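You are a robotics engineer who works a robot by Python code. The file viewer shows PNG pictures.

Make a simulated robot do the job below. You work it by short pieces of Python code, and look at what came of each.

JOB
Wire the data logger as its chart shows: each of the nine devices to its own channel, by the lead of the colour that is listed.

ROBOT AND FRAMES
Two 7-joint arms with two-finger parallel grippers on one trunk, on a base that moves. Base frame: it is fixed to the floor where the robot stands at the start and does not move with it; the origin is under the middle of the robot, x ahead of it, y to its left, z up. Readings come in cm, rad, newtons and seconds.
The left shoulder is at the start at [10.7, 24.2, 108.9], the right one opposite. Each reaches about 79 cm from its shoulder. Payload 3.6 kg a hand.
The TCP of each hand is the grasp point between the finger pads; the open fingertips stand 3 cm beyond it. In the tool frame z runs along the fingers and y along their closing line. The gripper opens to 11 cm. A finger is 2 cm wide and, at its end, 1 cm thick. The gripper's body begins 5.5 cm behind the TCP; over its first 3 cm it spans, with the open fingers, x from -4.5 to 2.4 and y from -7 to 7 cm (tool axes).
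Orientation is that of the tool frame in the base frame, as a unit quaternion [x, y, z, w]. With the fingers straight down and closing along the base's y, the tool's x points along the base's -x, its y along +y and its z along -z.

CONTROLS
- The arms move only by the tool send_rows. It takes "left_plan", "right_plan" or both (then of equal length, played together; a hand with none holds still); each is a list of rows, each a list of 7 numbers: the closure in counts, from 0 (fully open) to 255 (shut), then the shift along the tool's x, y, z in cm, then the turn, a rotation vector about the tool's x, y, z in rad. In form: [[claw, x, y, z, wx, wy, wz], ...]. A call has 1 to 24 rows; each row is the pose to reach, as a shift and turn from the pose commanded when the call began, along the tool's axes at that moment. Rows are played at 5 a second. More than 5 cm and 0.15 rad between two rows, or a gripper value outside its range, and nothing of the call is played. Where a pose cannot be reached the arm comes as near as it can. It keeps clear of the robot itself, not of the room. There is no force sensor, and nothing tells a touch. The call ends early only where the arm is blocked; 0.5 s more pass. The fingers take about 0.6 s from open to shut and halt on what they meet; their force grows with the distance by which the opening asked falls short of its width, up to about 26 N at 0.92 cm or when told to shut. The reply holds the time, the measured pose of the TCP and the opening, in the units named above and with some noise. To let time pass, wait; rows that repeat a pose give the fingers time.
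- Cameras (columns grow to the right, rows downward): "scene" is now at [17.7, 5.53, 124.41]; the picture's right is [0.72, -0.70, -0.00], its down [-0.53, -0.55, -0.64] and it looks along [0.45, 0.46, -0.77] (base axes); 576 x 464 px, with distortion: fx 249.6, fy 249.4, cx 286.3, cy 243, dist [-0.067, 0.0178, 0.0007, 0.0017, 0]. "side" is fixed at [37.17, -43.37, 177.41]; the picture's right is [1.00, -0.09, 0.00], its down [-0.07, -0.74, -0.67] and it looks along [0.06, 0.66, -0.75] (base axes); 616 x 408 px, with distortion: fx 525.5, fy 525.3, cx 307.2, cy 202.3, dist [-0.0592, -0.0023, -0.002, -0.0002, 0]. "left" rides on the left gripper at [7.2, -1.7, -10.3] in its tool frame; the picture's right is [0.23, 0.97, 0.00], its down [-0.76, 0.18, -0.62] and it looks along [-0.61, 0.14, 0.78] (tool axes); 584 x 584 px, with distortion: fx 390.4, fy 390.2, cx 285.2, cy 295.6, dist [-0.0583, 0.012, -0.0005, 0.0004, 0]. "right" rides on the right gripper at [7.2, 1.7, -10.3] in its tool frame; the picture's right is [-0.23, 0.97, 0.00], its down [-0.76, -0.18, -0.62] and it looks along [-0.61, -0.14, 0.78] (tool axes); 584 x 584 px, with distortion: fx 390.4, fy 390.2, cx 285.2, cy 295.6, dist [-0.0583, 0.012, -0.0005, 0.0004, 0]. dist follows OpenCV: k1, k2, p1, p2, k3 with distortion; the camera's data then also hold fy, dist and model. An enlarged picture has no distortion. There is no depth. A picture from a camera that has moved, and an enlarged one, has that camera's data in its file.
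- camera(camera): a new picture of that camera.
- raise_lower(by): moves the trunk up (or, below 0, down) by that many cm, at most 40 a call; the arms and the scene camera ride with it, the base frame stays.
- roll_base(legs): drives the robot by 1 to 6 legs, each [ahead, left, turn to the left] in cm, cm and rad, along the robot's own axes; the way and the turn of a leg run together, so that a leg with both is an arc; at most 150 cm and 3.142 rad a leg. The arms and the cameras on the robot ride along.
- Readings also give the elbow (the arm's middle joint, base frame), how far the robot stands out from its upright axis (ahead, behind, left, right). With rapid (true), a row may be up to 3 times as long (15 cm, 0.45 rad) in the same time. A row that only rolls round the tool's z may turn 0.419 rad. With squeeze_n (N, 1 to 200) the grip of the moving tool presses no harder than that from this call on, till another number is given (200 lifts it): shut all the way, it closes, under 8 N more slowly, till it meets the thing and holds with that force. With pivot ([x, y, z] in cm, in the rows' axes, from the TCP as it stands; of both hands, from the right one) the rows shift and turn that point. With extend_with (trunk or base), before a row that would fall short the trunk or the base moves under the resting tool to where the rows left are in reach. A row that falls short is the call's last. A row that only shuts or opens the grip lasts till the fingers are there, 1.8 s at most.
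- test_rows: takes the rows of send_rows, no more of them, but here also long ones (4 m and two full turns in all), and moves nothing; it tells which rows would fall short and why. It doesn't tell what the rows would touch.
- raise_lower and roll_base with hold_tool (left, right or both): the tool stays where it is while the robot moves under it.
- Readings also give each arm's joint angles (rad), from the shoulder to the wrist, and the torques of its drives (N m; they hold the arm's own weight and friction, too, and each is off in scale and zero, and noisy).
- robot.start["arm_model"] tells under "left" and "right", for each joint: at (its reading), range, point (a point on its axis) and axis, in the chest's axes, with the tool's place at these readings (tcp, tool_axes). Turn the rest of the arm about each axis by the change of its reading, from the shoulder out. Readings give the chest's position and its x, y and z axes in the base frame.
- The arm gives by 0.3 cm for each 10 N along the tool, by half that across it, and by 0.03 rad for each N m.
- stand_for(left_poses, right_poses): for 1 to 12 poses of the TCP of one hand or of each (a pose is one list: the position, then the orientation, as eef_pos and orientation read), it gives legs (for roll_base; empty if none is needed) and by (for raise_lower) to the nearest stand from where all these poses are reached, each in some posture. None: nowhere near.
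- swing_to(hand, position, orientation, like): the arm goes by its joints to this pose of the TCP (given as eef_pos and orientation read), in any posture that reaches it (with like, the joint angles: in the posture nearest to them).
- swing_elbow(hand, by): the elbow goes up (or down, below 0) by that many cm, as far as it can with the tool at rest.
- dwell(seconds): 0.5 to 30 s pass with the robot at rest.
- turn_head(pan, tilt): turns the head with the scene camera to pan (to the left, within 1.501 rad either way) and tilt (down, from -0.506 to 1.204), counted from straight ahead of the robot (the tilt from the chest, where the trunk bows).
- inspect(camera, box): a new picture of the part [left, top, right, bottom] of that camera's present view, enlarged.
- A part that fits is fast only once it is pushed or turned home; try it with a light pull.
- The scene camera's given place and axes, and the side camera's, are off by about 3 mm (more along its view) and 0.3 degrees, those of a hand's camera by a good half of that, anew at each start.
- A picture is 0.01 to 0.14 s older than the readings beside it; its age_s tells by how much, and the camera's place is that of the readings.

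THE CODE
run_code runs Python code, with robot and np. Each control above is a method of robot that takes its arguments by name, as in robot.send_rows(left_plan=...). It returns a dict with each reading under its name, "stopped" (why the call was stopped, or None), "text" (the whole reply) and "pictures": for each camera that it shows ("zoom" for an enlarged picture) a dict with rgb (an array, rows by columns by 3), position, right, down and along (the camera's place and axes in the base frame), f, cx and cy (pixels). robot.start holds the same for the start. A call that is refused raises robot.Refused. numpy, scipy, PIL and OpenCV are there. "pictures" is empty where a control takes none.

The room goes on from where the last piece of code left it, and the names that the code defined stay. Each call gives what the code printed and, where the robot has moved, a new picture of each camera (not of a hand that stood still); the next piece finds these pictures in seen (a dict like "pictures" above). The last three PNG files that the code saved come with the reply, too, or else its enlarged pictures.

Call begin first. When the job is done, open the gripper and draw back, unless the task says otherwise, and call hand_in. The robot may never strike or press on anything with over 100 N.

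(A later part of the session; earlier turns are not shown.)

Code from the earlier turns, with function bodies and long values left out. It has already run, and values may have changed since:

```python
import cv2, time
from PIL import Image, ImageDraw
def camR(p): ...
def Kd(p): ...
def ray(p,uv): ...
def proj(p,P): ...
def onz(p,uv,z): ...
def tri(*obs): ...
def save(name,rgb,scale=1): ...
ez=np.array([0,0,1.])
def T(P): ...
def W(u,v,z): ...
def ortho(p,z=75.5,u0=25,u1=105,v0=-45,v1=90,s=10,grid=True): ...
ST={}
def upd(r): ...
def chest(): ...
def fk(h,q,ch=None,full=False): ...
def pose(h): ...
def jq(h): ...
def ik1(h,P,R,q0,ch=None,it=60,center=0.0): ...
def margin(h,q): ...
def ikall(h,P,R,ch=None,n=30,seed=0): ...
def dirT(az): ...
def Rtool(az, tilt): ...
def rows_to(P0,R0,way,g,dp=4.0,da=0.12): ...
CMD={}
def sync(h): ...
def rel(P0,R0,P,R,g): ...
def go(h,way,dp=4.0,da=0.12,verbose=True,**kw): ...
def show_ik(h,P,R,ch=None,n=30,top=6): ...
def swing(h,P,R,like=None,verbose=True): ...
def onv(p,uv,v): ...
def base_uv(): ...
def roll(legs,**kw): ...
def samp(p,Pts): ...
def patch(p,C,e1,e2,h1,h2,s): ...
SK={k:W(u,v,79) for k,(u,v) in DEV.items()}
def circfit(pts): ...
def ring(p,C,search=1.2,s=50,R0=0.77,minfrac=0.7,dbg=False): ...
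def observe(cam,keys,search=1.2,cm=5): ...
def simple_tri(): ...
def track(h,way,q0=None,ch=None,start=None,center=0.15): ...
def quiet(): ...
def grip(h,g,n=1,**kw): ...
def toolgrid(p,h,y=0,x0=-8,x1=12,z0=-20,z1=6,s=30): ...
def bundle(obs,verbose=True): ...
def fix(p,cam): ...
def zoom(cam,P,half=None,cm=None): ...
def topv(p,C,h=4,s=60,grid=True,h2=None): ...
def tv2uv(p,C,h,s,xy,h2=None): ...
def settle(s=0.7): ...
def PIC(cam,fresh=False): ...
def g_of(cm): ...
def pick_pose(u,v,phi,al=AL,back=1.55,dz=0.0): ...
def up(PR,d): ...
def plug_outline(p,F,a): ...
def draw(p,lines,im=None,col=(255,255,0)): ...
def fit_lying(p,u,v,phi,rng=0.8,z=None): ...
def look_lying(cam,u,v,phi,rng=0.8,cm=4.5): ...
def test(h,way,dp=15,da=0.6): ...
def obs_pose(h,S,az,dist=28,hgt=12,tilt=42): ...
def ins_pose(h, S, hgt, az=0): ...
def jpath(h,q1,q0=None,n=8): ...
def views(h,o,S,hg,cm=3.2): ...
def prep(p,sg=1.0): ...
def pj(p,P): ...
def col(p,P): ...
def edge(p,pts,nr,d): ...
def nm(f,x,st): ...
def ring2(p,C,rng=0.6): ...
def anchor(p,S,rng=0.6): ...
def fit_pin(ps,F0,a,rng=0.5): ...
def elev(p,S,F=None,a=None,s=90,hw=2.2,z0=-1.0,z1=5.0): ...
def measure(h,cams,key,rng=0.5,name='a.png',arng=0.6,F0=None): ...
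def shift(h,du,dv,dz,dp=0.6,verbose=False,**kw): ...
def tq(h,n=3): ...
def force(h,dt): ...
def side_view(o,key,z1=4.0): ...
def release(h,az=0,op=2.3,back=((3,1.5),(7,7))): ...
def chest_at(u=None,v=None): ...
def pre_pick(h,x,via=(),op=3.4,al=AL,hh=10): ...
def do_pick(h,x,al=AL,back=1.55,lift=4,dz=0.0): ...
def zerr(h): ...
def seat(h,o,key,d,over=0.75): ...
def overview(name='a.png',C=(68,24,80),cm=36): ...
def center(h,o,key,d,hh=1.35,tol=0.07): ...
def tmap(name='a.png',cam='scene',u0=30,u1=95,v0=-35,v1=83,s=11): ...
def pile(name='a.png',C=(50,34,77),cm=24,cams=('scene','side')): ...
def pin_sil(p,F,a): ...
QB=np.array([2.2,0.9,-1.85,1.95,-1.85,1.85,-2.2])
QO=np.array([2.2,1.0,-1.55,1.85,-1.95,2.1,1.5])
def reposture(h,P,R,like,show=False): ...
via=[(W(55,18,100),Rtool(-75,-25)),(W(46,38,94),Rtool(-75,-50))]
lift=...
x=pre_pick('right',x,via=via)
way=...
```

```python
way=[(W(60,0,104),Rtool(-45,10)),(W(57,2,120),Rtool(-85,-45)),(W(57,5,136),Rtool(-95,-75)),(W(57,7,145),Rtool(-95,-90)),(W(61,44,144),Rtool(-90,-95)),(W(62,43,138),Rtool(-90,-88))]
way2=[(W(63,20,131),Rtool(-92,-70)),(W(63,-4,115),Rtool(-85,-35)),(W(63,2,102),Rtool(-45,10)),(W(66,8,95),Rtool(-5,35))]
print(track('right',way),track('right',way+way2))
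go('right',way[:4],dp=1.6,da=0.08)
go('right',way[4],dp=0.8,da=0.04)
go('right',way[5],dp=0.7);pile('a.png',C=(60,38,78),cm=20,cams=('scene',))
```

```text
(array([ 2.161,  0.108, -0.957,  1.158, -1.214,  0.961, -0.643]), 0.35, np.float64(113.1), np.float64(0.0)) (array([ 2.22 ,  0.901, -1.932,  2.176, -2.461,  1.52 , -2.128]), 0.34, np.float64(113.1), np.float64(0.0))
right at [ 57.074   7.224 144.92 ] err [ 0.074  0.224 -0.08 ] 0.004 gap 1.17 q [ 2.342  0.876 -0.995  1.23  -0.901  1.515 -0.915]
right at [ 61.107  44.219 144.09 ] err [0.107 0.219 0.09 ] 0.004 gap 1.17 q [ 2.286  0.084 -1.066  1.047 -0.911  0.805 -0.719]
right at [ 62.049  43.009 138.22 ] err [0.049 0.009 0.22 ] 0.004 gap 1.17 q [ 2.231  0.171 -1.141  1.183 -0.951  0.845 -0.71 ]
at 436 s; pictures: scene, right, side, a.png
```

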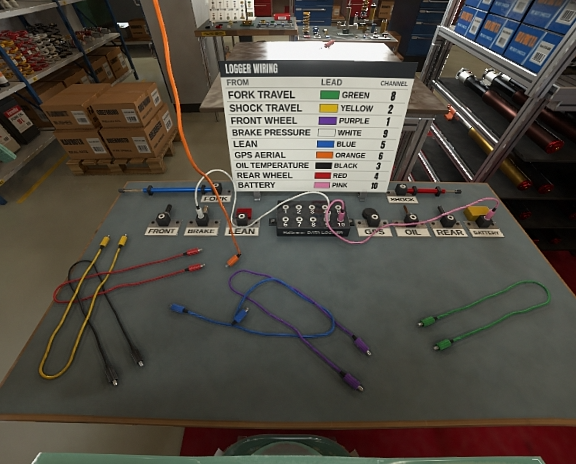

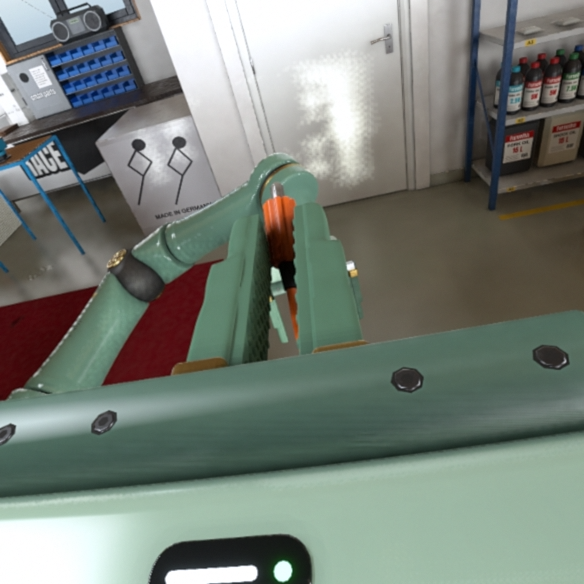

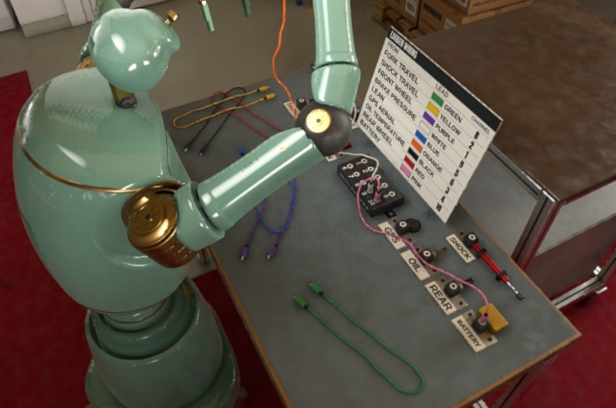

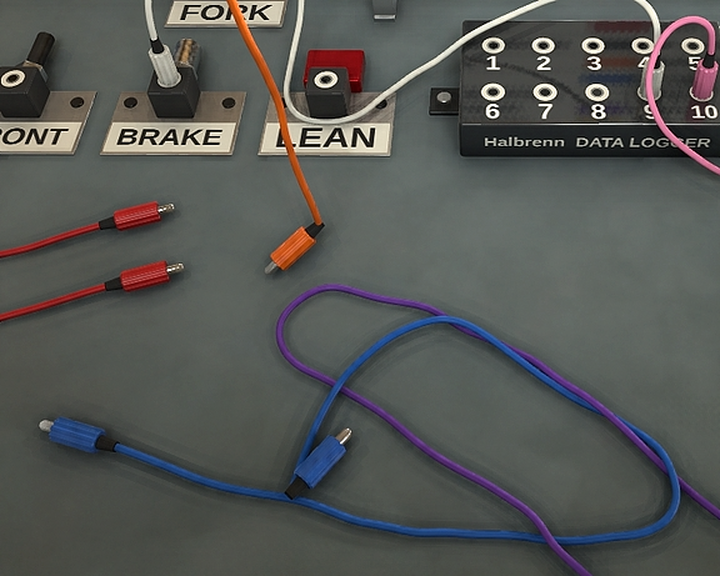

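```python
way2=[(W(63,20,131),Rtool(-92,-70)),(W(64,-9,114),Rtool(-85,-35)),(W(63,-2,100),Rtool(-45,10)),(W(66,8,93),Rtool(-5,35))]
print(track('right',way2))
go('right',way2,dp=1.6,da=0.1);overview('b.png',(66,20,80),cm=30)
```

```text
(array([ 2.156,  0.899, -1.954,  2.173, -2.522,  1.486, -2.086]), 0.34, np.float64(114.3), np.float64(0.0))
right at [66.042  8.11  93.13 ] err [0.042 0.11  0.13 ] 0.003 gap 1.17 q [ 2.082  0.911 -1.878  2.175 -2.559  1.532 -2.122]
at 450 s; pictures: scene, right, side, b.png
```

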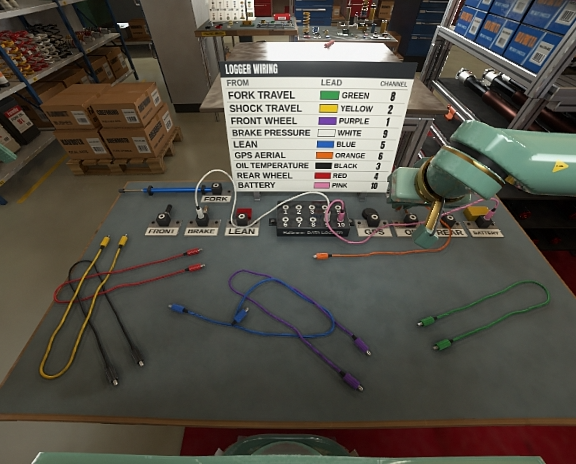

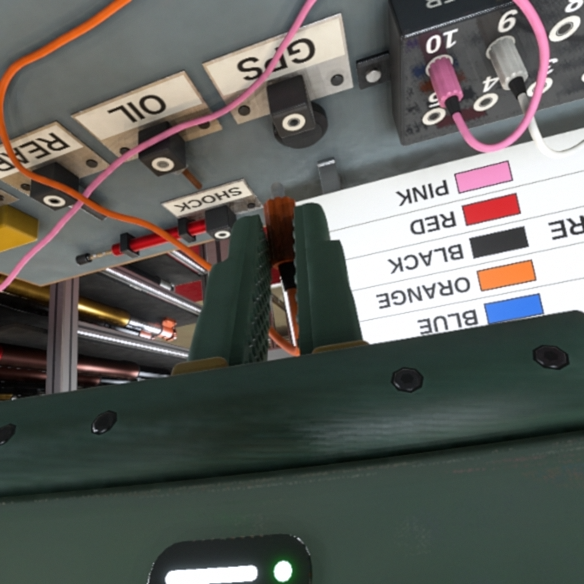

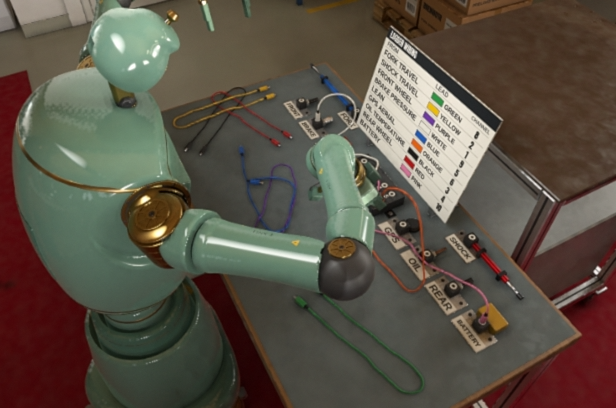

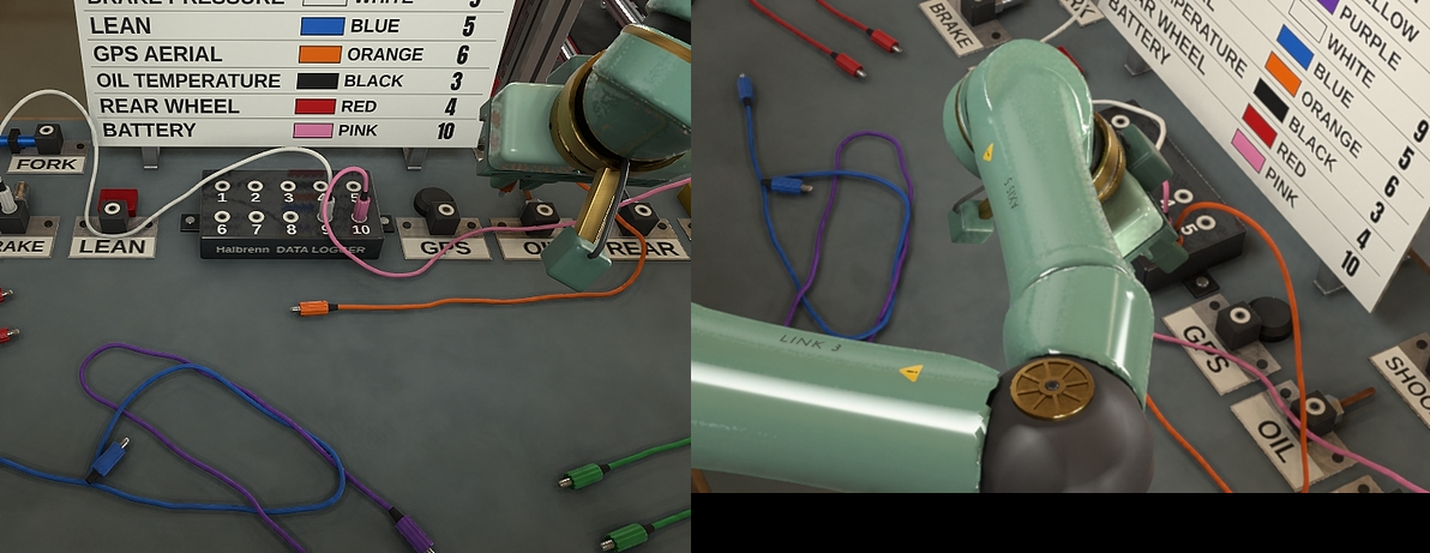

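```python
OP=obs_pose('left',SK['GPS'],-72,31,18,40);way=[(W(64,45,103),Rtool(-72,30)),OP];print(track('left',way),T(OP[0]))
go('right',[ins_pose('right',SK['GPS'],7,0),ins_pose('right',SK['GPS'],2.5,0)],dp=1.5)
go('left',way)
d=measure('right',['right','left'],'GPS')
```

```text
(array([ 1.63 ,  0.323, -1.299,  1.45 , -1.997,  1.256,  2.592]), 0.4, np.float64(103.5), np.float64(0.0)) [71.625 26.425 93.568]
right at [73.87   7.984 85.16 ] err [-0.077  0.025  0.126] 0.005 gap 1.17 q [ 1.895  0.789 -1.909  1.82  -2.543  1.206 -2.183]
left at [71.642 26.401 93.88 ] err [ 0.017 -0.025  0.312] 0.007 gap 11.0 q [ 1.696  0.339 -1.381  1.457 -1.909  1.194  2.62 ]
offset [0.04 0.   2.6 ] score 1.45 model [0.03 0.09 2.59] anch [(array([0.12, 0.01, 0.  ]), np.float64(0.993), np.float64(2.37)), (array([ 0.15, -0.16,  0.  ]), np.float64(0.994), np.float64(2.34))]
at 456 s; pictures: scene, right, left, side, a.png
```

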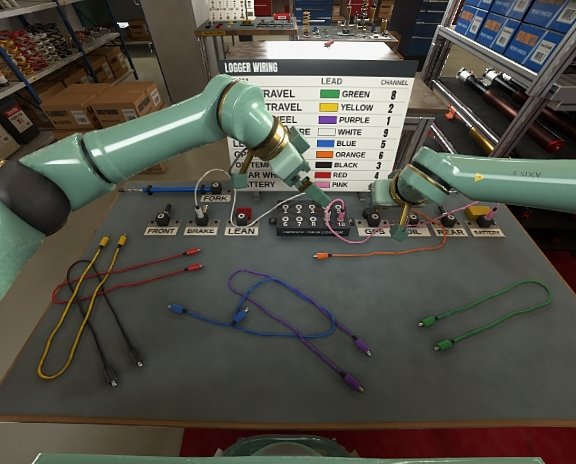

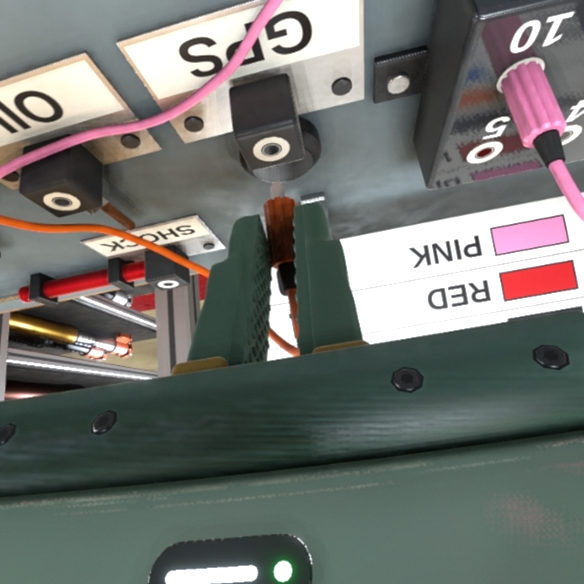

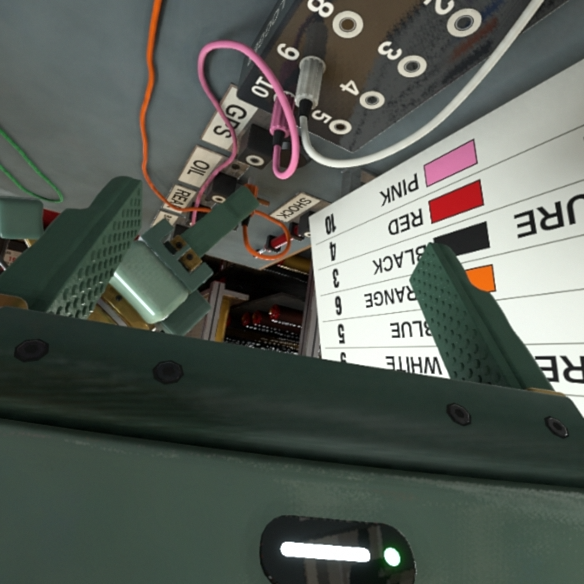

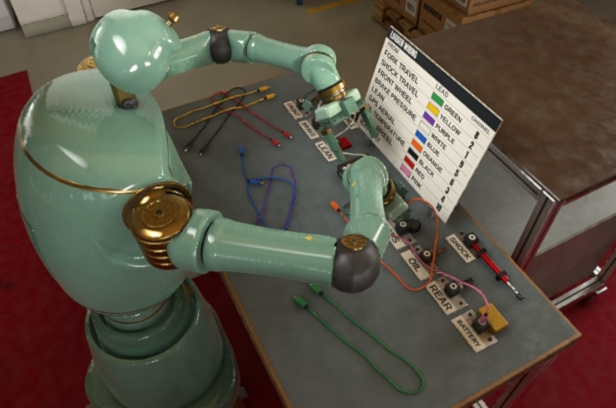

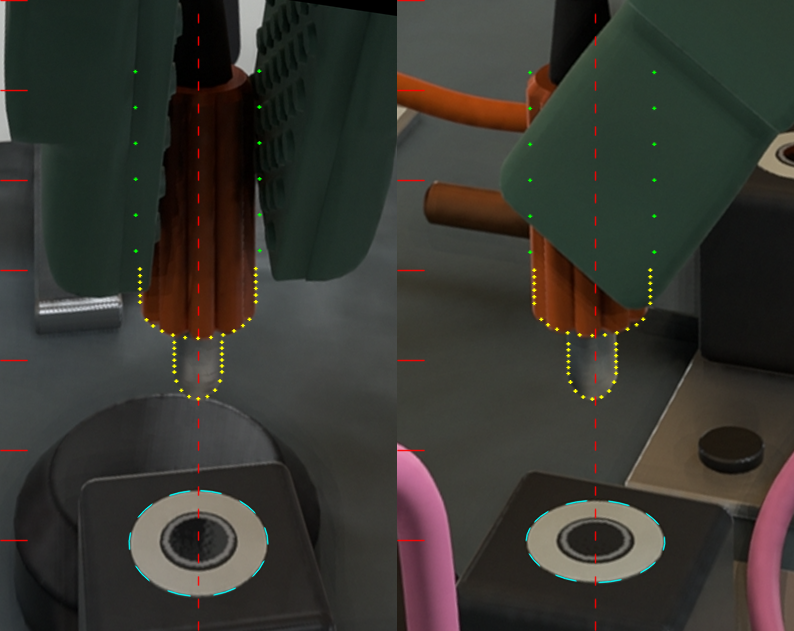

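```python
def finish(h,o,key,d,az,op=2.2,back=((3,2),(7,9))):
    d=center(h,o,key,d)
    if d is None: return False
    ok=seat(h,o,key,d)
    if ok:
        release(h,az=az,op=op,back=back)
        a=np.array(Image.open('a.png'));zb=zoom(o,SK[key]+1.5*ez,cm=4)['rgb'][::-1,::-1]
        zb=cv2.resize(np.ascontiguousarray(zb),(a.shape[0]*zb.shape[1]//zb.shape[0],a.shape[0]));save('a.png',np.hstack([a,zb]))
    return ok
finish('right','left','GPS',d,0)
```

```text
offset [-0.01  0.09  1.36] score 1.49 model [-0.12  0.26  1.36] anch [(array([0.22, 0.12, 0.  ]), np.float64(0.994), np.float64(2.1)), (array([ 0.15, -0.15,  0.  ]), np.float64(0.995), np.float64(2.02))]
offset [ 0.05 -0.03  1.4 ] score 1.5 model [0.  0.1 1.5] anch [(array([ 0.17, -0.02,  0.  ]), np.float64(0.999), np.float64(2.09)), (array([ 0.15, -0.15,  0.  ]), np.float64(0.992), np.float64(2.0))]
 asked 0.45 face at 0.59 gap 1.17
 asked -0.55 face at -0.02 gap 1.17
 asked -0.75 face at -0.03 gap 1.17
 asked 0.44 face at -0.11 gap 1.17
SEATED
right grip 203 gap 2.26
right at [66.789  7.988 91.63 ] err [-0.077  0.089  0.1  ] 0.003 gap 2.26 q [ 2.066  0.93  -1.899  2.152 -2.541  1.424 -2.178]
at 470 s; pictures: scene, right, side, b.png, a.png
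```

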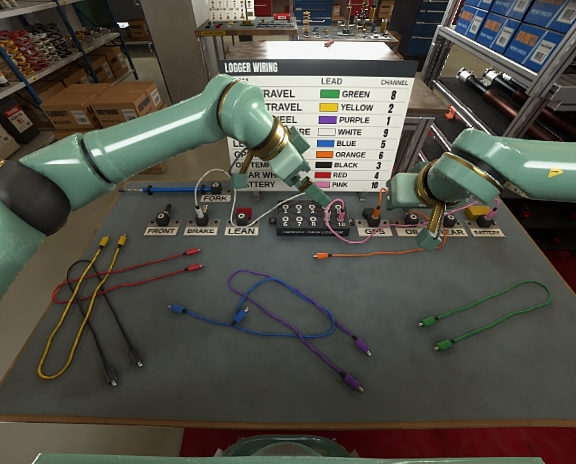

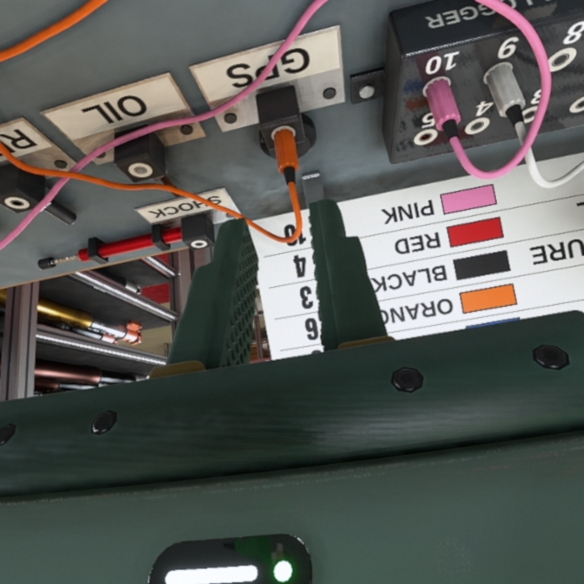

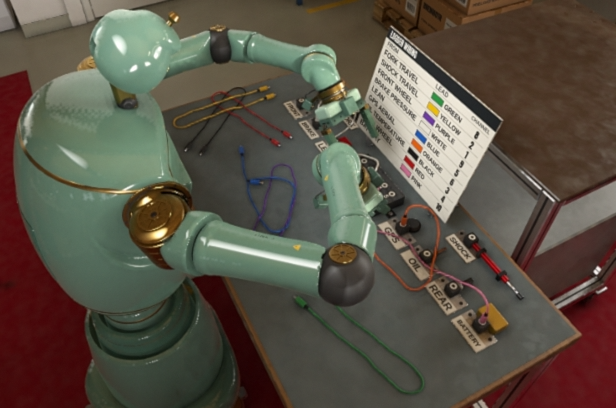

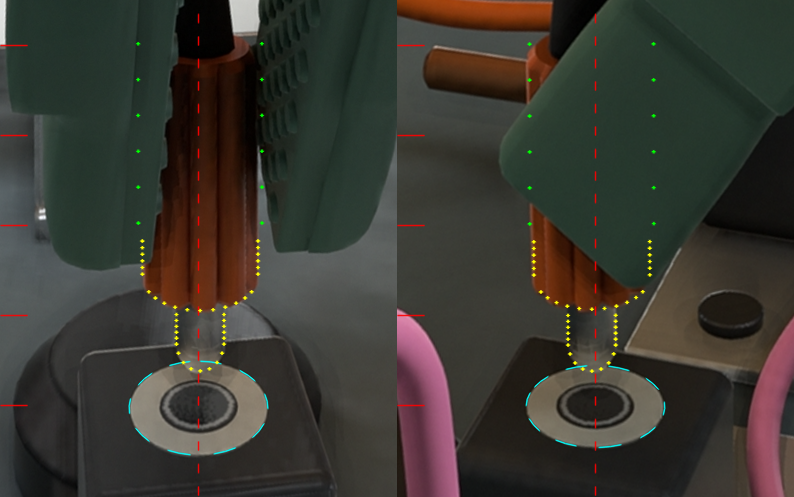

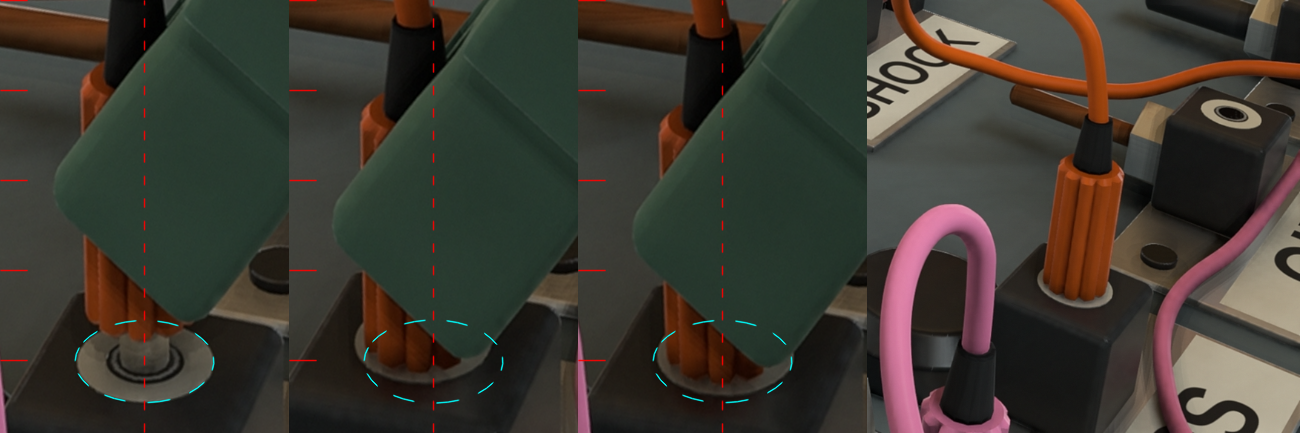

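```python
go('right',[(W(62,2,100),Rtool(-10,20)),(W(60,-4,104),Rtool(-30,5))])
reposture('right',W(58,-8,104),Rtool(80,12),QO)
go('left',[(W(64,40,103),Rtool(-72,30)),(W(60,62,105),Rtool(-80,12))])
reposture('left',W(58,54,103),Rtool(40,0),QB)
x,im=look_lying('scene',37.0,17.4,-125,rng=1.0);save('b.png',im)
PR=pick_pose(*x,back=1.65)
via=[(W(52,36,98),Rtool(65,-30)),(W(45,26,94),Rtool(60,-50))]
lift=[(W(46,26,95),Rtool(70,-55)),(W(53,36,108),Rtool(90,-55)),(W(54,40,120),Rtool(90,-65)),(W(54,42,130),Rtool(95,-75)),(W(54,42,140),Rtool(100,-85)),(W(54,40,146),Rtool(100,-92))]
print(track('left',via+[up(PR,10),PR]));print(track('left',via+[up(PR,10),PR]+lift))
r=test('left',via+[up(PR,10),PR])
pile('a.png',C=(48,32,77),cams=('scene',))
```

```text
right at [ 60.052  -3.965 104.06 ] err [0.052 0.035 0.06 ] 0.005 gap 2.26 q [ 2.468  1.103 -1.895  1.878 -2.03   2.101 -2.585]
goal [ 2.206  1.301 -1.555  1.799 -2.008  2.223  1.537] 0.0 margin 0.64
tcp range [ 58.  -8. 104.] [ 60.  -4. 104.]
right at [ 58.034  -8.081 104.03 ] err [ 0.034 -0.081  0.03 ] 0.005 q [ 2.1    1.304 -1.456  1.81  -2.037  2.234  1.543] t 475.9
left at [ 59.911  61.874 105.1  ] err [-0.089 -0.126  0.1  ] 0.006 gap 11.0 q [ 2.194  1.129 -1.56   1.794 -1.911  2.108  1.749]
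goal [ 2.319  0.901 -1.746  1.948 -1.892  2.042 -2.098] 0.0 margin 0.57
tcp range [ 58.  54. 103.] [ 60.  62. 105.]
left at [ 58.044  53.936 103.03 ] err [ 0.044 -0.064  0.03 ] 0.002 q [ 2.334  0.904 -1.756  1.955 -1.883  2.035 -2.093] t 482.6
scene plug [  37.67   18.11 -129.91]
(array([ 1.275,  0.326, -1.612,  1.897, -1.65 ,  1.001, -1.252]), 0.38, np.float64(92.0), np.float64(0.0))
(array([ 2.214,  0.644, -0.724,  1.533, -1.281,  1.162, -0.348]), 0.27, np.float64(92.0), np.float64(0.0))
every row is in reach
at 483 s; pictures: scene, right, left, side, b.png, a.png
```

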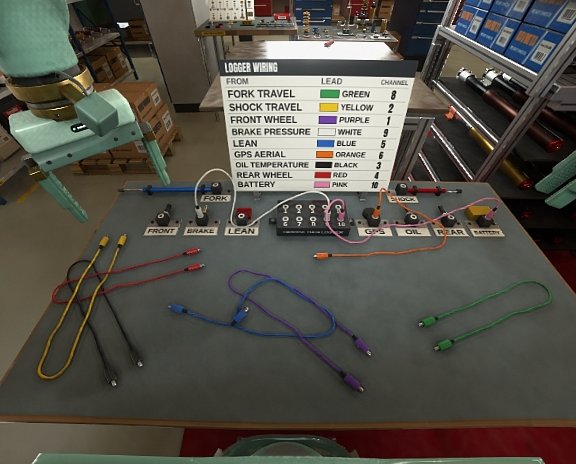

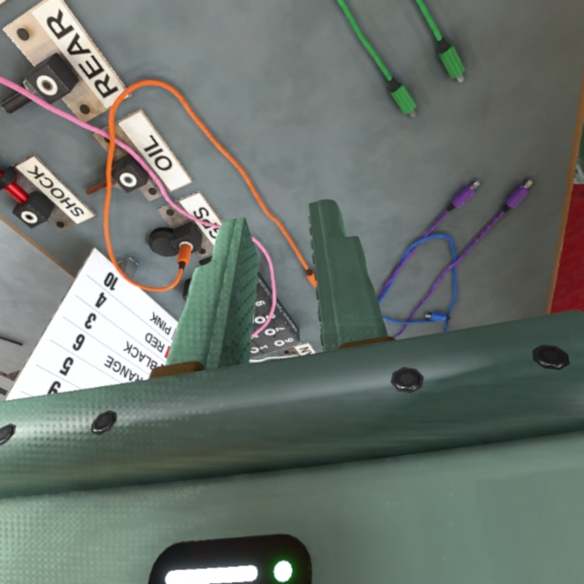

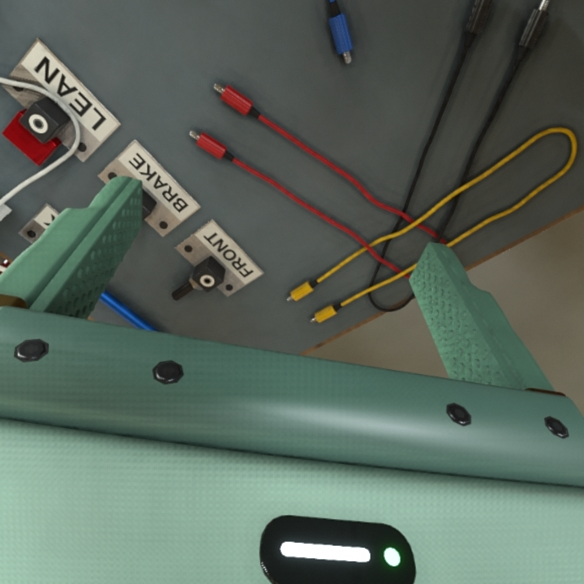

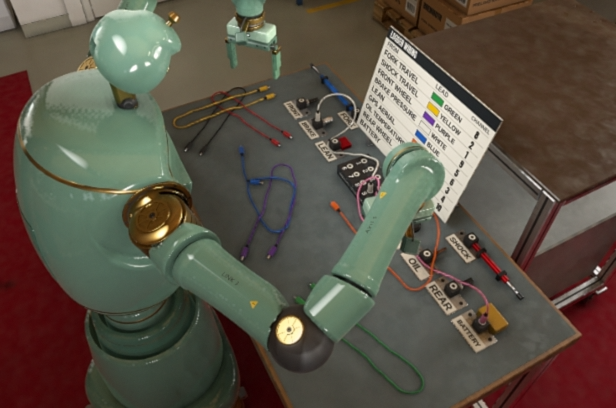

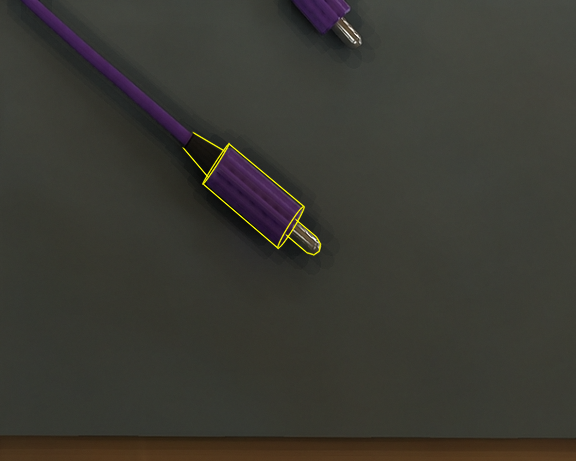

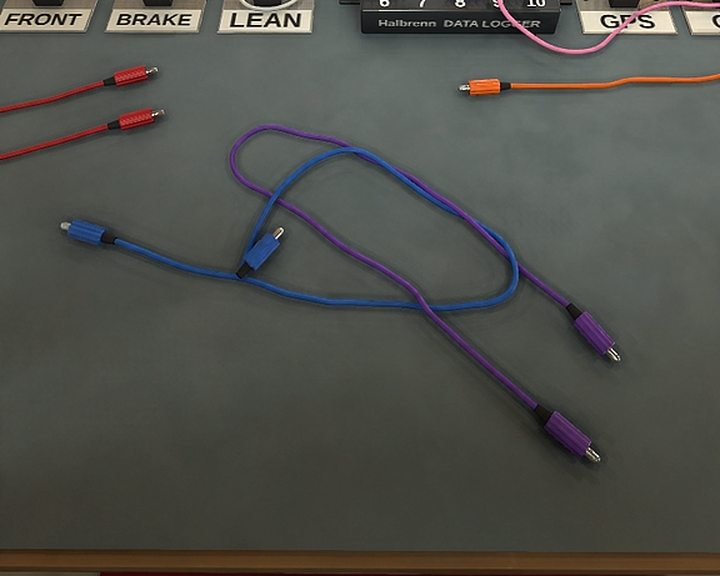

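```python
x=pre_pick('left',x,via=via)
if x is not None:
    PR=do_pick('left',x,back=1.65)
    if 1.0<ST['left_finger_gap']<1.35:
        go('left',lift[:2],dp=2);pile('b.png',C=(50,34,77),cams=('scene',))
        go('left',lift[2:4],dp=1.2);pile('c.png',C=(50,34,77),cams=('scene',))
```

```text
track (array([ 1.274,  0.324, -1.612,  1.897, -1.653,  1.   , -1.249]), 0.38, np.float64(91.9), np.float64(0.0))
left grip 175 gap 3.46
left at [39.86  20.826 81.24 ] err [-0.011  0.084  0.2  ] 0.002 gap 3.46 q [ 1.293  0.325 -1.574  1.936 -1.667  1.033 -1.201]
left plug [  37.7    18.13 -130.41]
left plug [  37.79   18.09 -130.62]
left at [40.041 20.712 78.71 ] err [-0.048 -0.056  0.17 ] 0.002 gap 3.46 q [ 1.258  0.312 -1.599  1.869 -1.653  1.031 -1.29 ]
left grip 255 gap 1.18
left at [40.135 20.868 82.56 ] err [0.046 0.1   0.02 ] 0.002 gap 1.18 q [ 1.321  0.321 -1.557  1.948 -1.648  1.059 -1.201]
left at [ 53.234  36.152 107.97 ] err [ 0.234  0.152 -0.03 ] 0.003 gap 1.18 q [ 1.693  0.86  -1.033  2.18  -1.489  1.227 -0.599]
left at [ 54.043  42.056 129.97 ] err [ 0.043  0.056 -0.03 ] 0.004 gap 1.18 q [ 1.936  0.862 -0.747  1.848 -1.204  1.319 -0.583]
at 503 s; pictures: scene, left, side, a.png, b.png, c.png
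```

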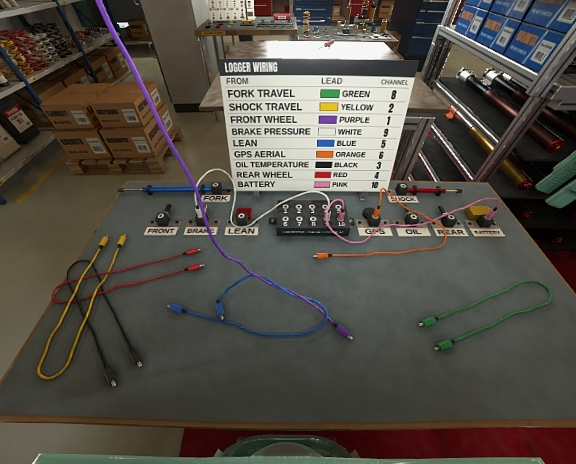

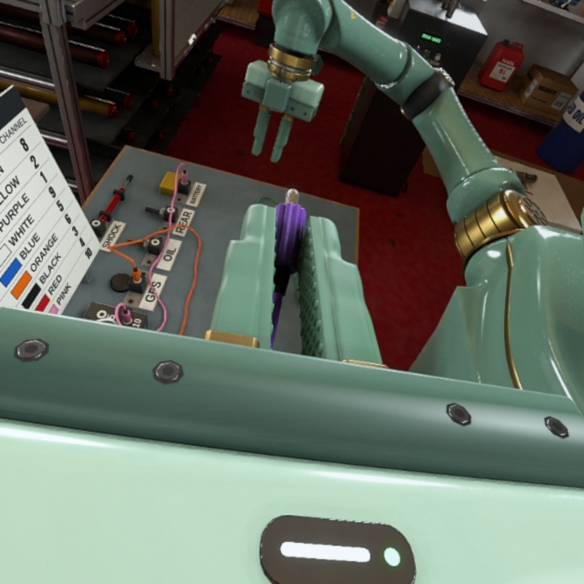

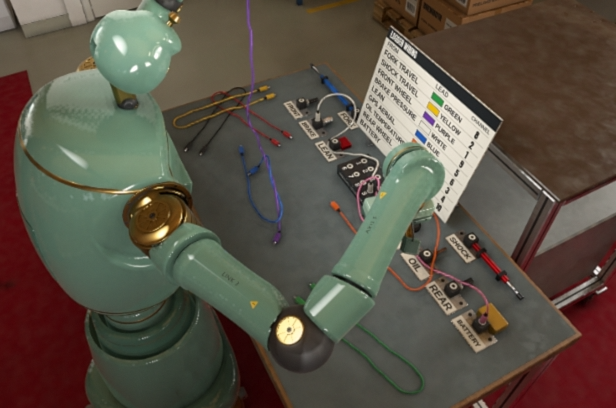

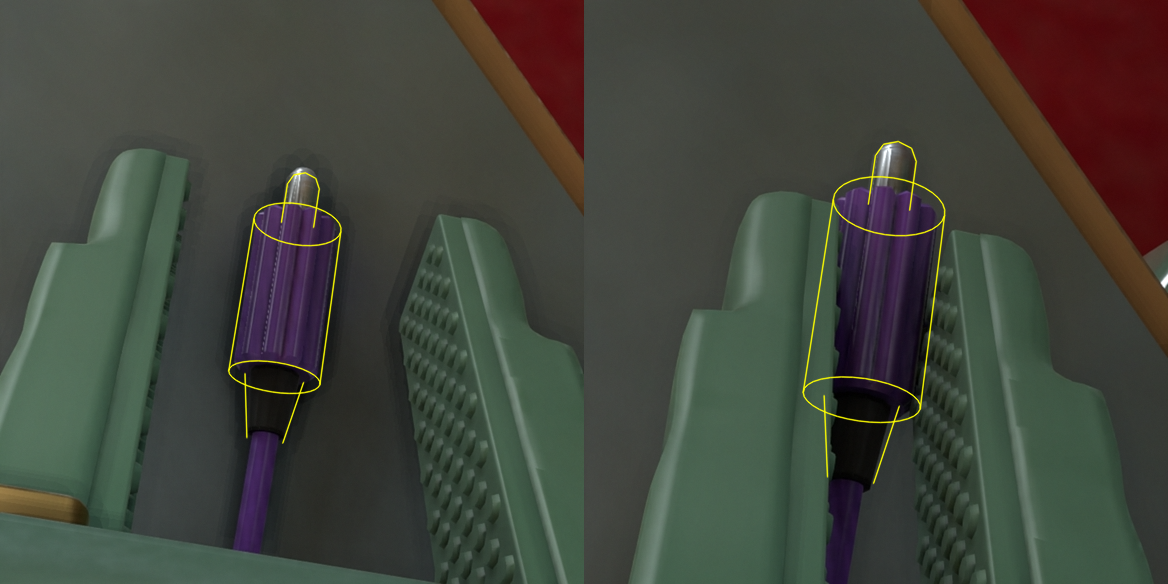

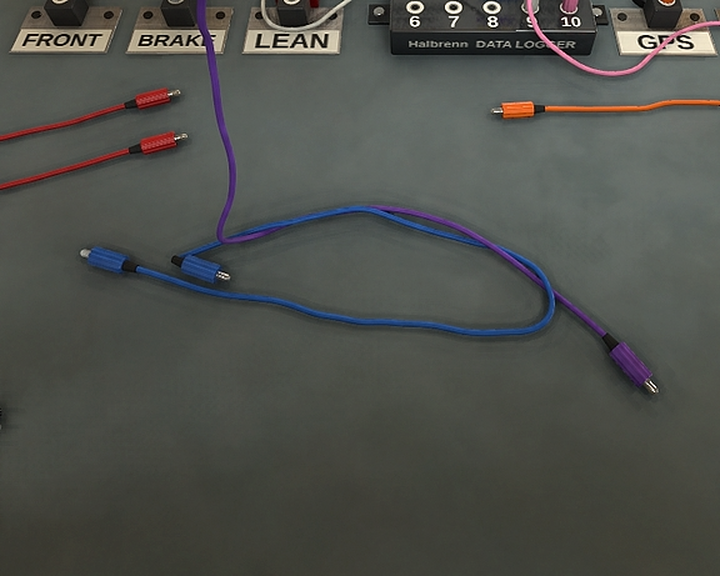

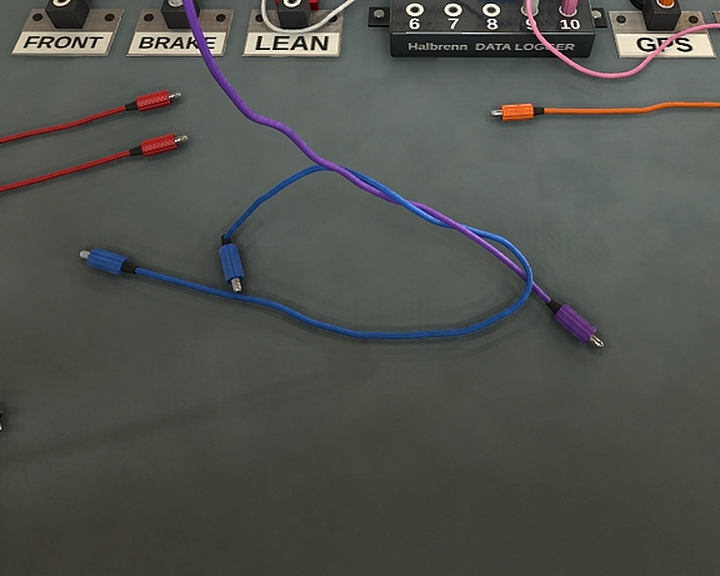

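```python
way=[(W(57,50,135),Rtool(105,-80)),(W(58,54,141),Rtool(110,-88)),(W(58,54,147),Rtool(110,-95))]
print(track('left',way))
go('left',way[0],dp=1.0);pile('a.png',C=(54,36,77),cams=('scene',))
go('left',way[1],dp=1.0);pile('b.png',C=(54,36,77),cams=('scene',))
```

```text
(array([ 2.204,  0.826, -0.664,  1.335, -1.301,  1.379, -0.588]), 0.72, np.float64(112.9), np.float64(0.0))
left at [ 56.96   49.956 135.04 ] err [-0.04  -0.044  0.04 ] 0.005 gap 1.18 q [ 2.007  0.956 -0.714  1.669 -1.237  1.41  -0.627]
left at [ 58.093  54.035 140.92 ] err [ 0.093  0.035 -0.08 ] 0.004 gap 1.18 q [ 2.086  0.942 -0.681  1.51  -1.264  1.395 -0.614]
at 511 s; pictures: scene, left, side, a.png, b.png
```

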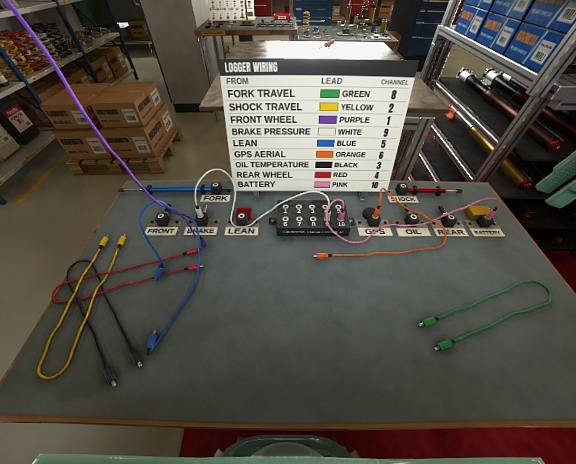

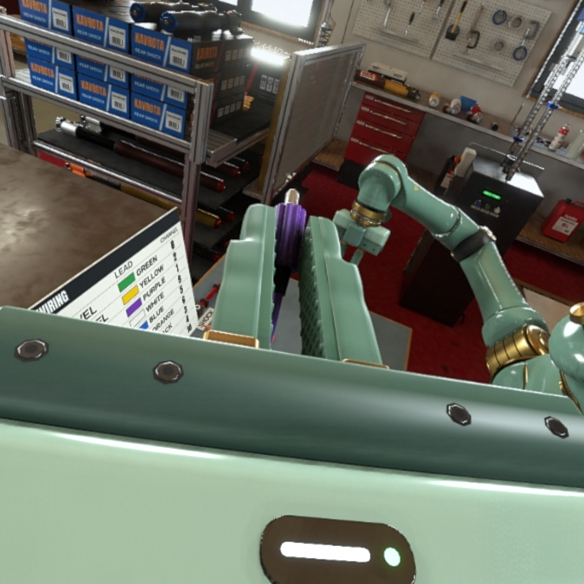

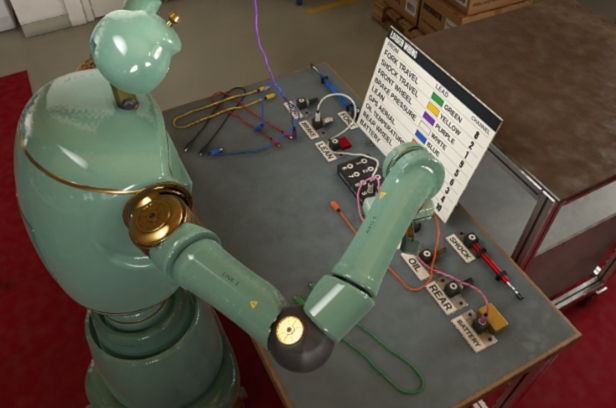

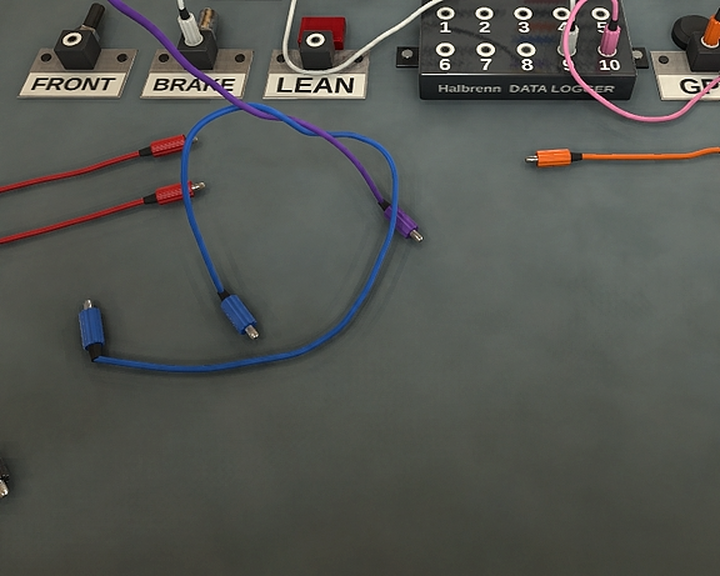

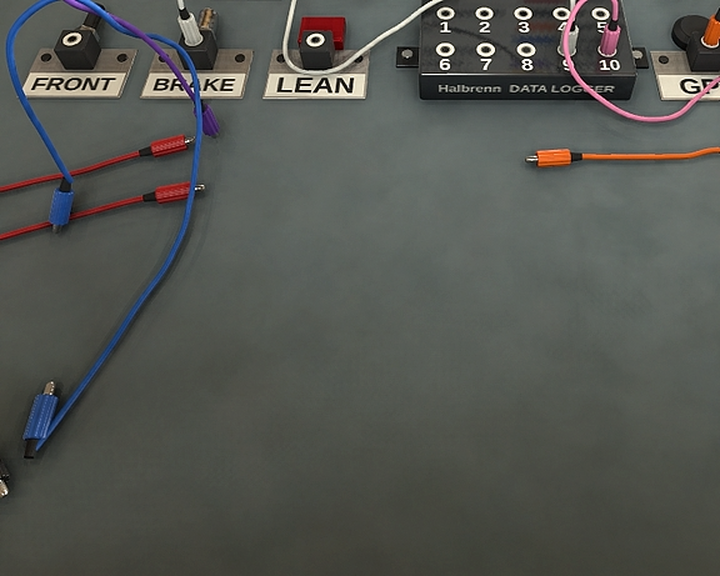

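```python
go('left',[(W(54,34,139),Rtool(100,-86))],dp=0.8)
upd(robot.dwell(seconds=2))
pile('a.png',C=(53,36,84),cm=17)
```

```text
left at [ 53.912  34.079 138.92 ] err [-0.088  0.079 -0.08 ] 0.005 gap 1.18 q [ 2.121  0.632 -0.81   1.763 -1.374  1.033 -0.195]
at 522 s; pictures: scene, left, side, a.png
```

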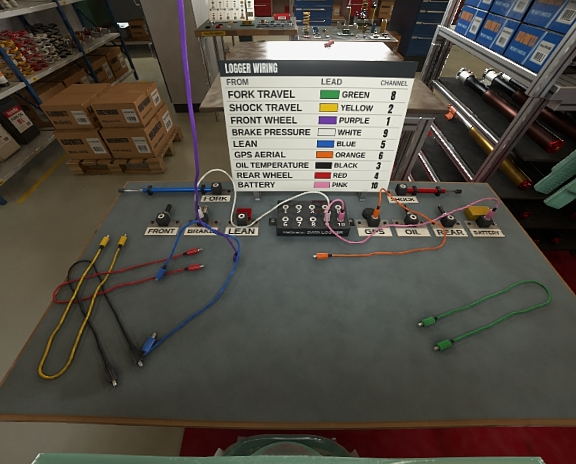

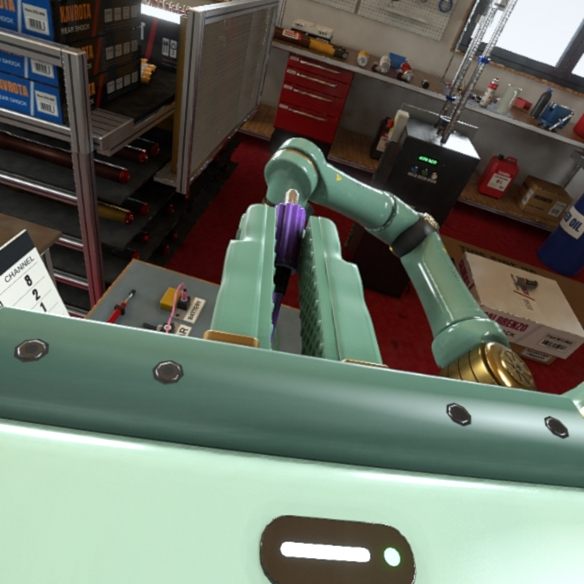

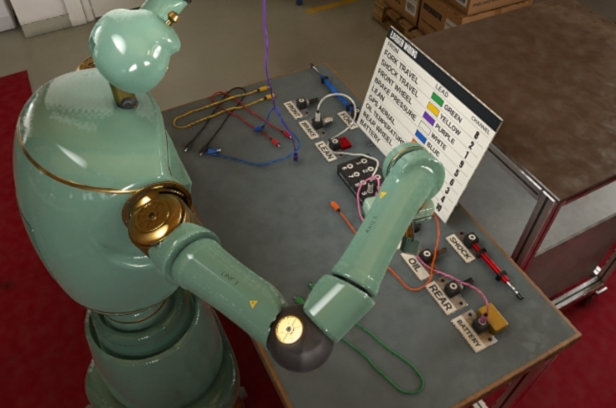

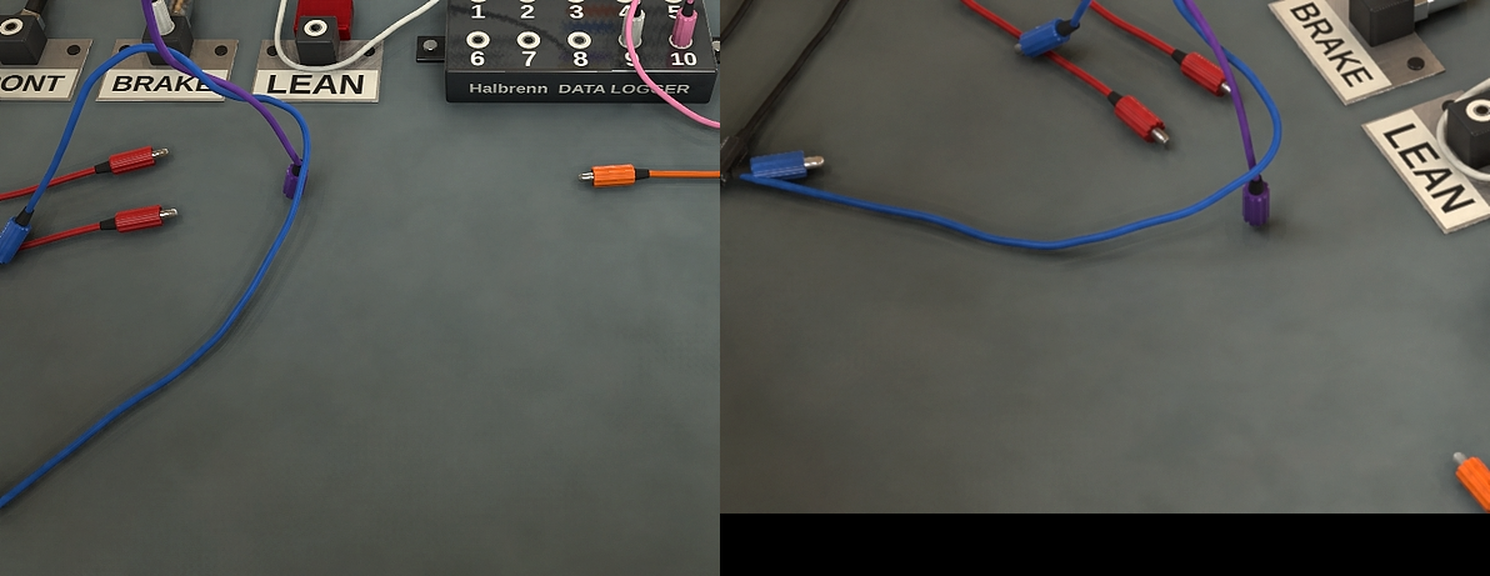

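```python
way=[(W(48,14,140),Rtool(92,-86)),(W(48,14,146),Rtool(92,-92))]
print(track('left',way))
go('left',way[0],dp=0.8)
pile('a.png',C=(50,28,82),cm=22)
```

```text
(array([ 2.362,  0.074, -0.906,  1.401, -1.509,  0.787,  0.018]), 0.48, np.float64(118.9), np.float64(0.0))
left at [ 47.93   14.027 139.99 ] err [-0.07   0.027 -0.01 ] 0.001 gap 1.18 q [ 2.293  0.134 -0.969  1.573 -1.559  0.805  0.079]
at 530 s; pictures: scene, left, side, a.png
```

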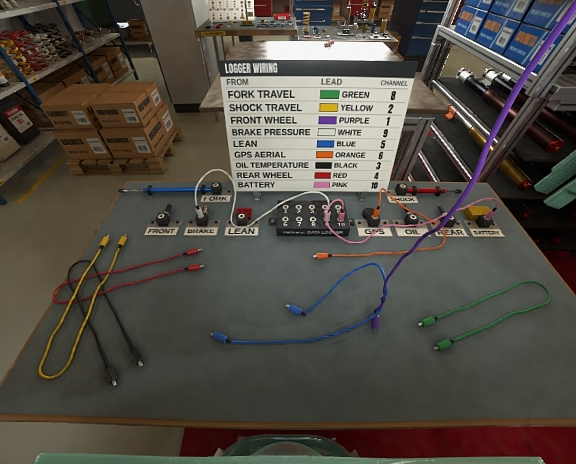

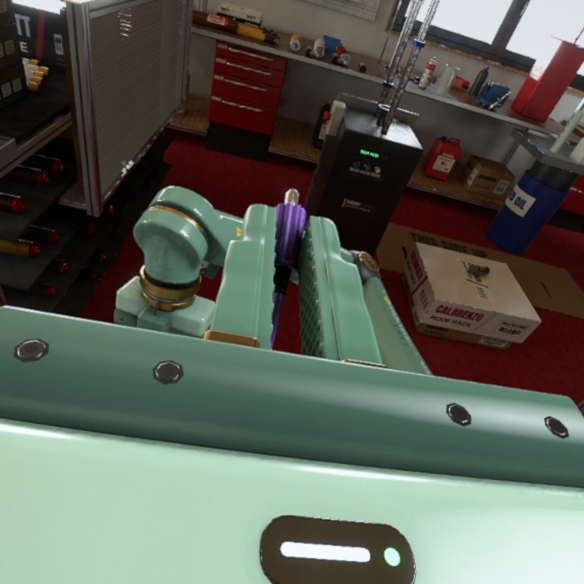

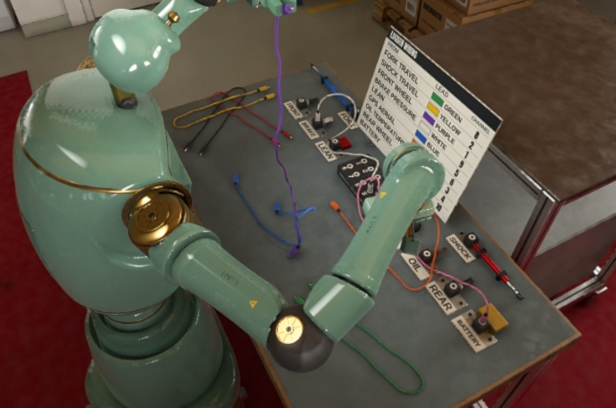

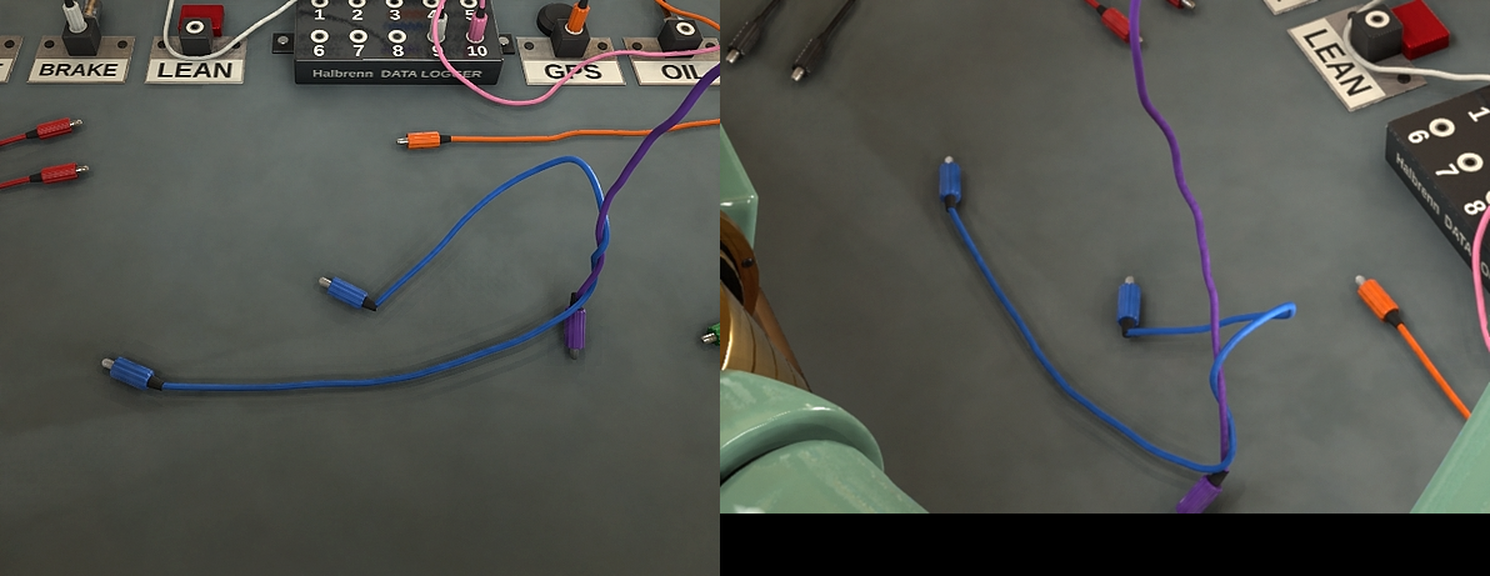

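```python
P,R=CMD['left']
go('left',(P+4*ez,R),dp=1.0)
P,R=CMD['left']
go('left',[(P+3.5*ez,R),(P,R)]*4,dp=4)
upd(robot.dwell(seconds=1.5))
pile('a.png',C=(50,24,84),cm=22)
```

```text
left at [ 47.884  13.937 144.14 ] err [-0.116 -0.063  0.14 ] 0.001 gap 1.18 q [ 2.368  0.08  -0.927  1.408 -1.491  0.888 -0.035]
left at [ 48.173  13.824 144.07 ] err [ 0.173 -0.176  0.07 ] 0.003 gap 1.18 q [ 2.368  0.079 -0.932  1.403 -1.484  0.881 -0.04 ]
at 536 s; pictures: scene, left, side, a.png
```

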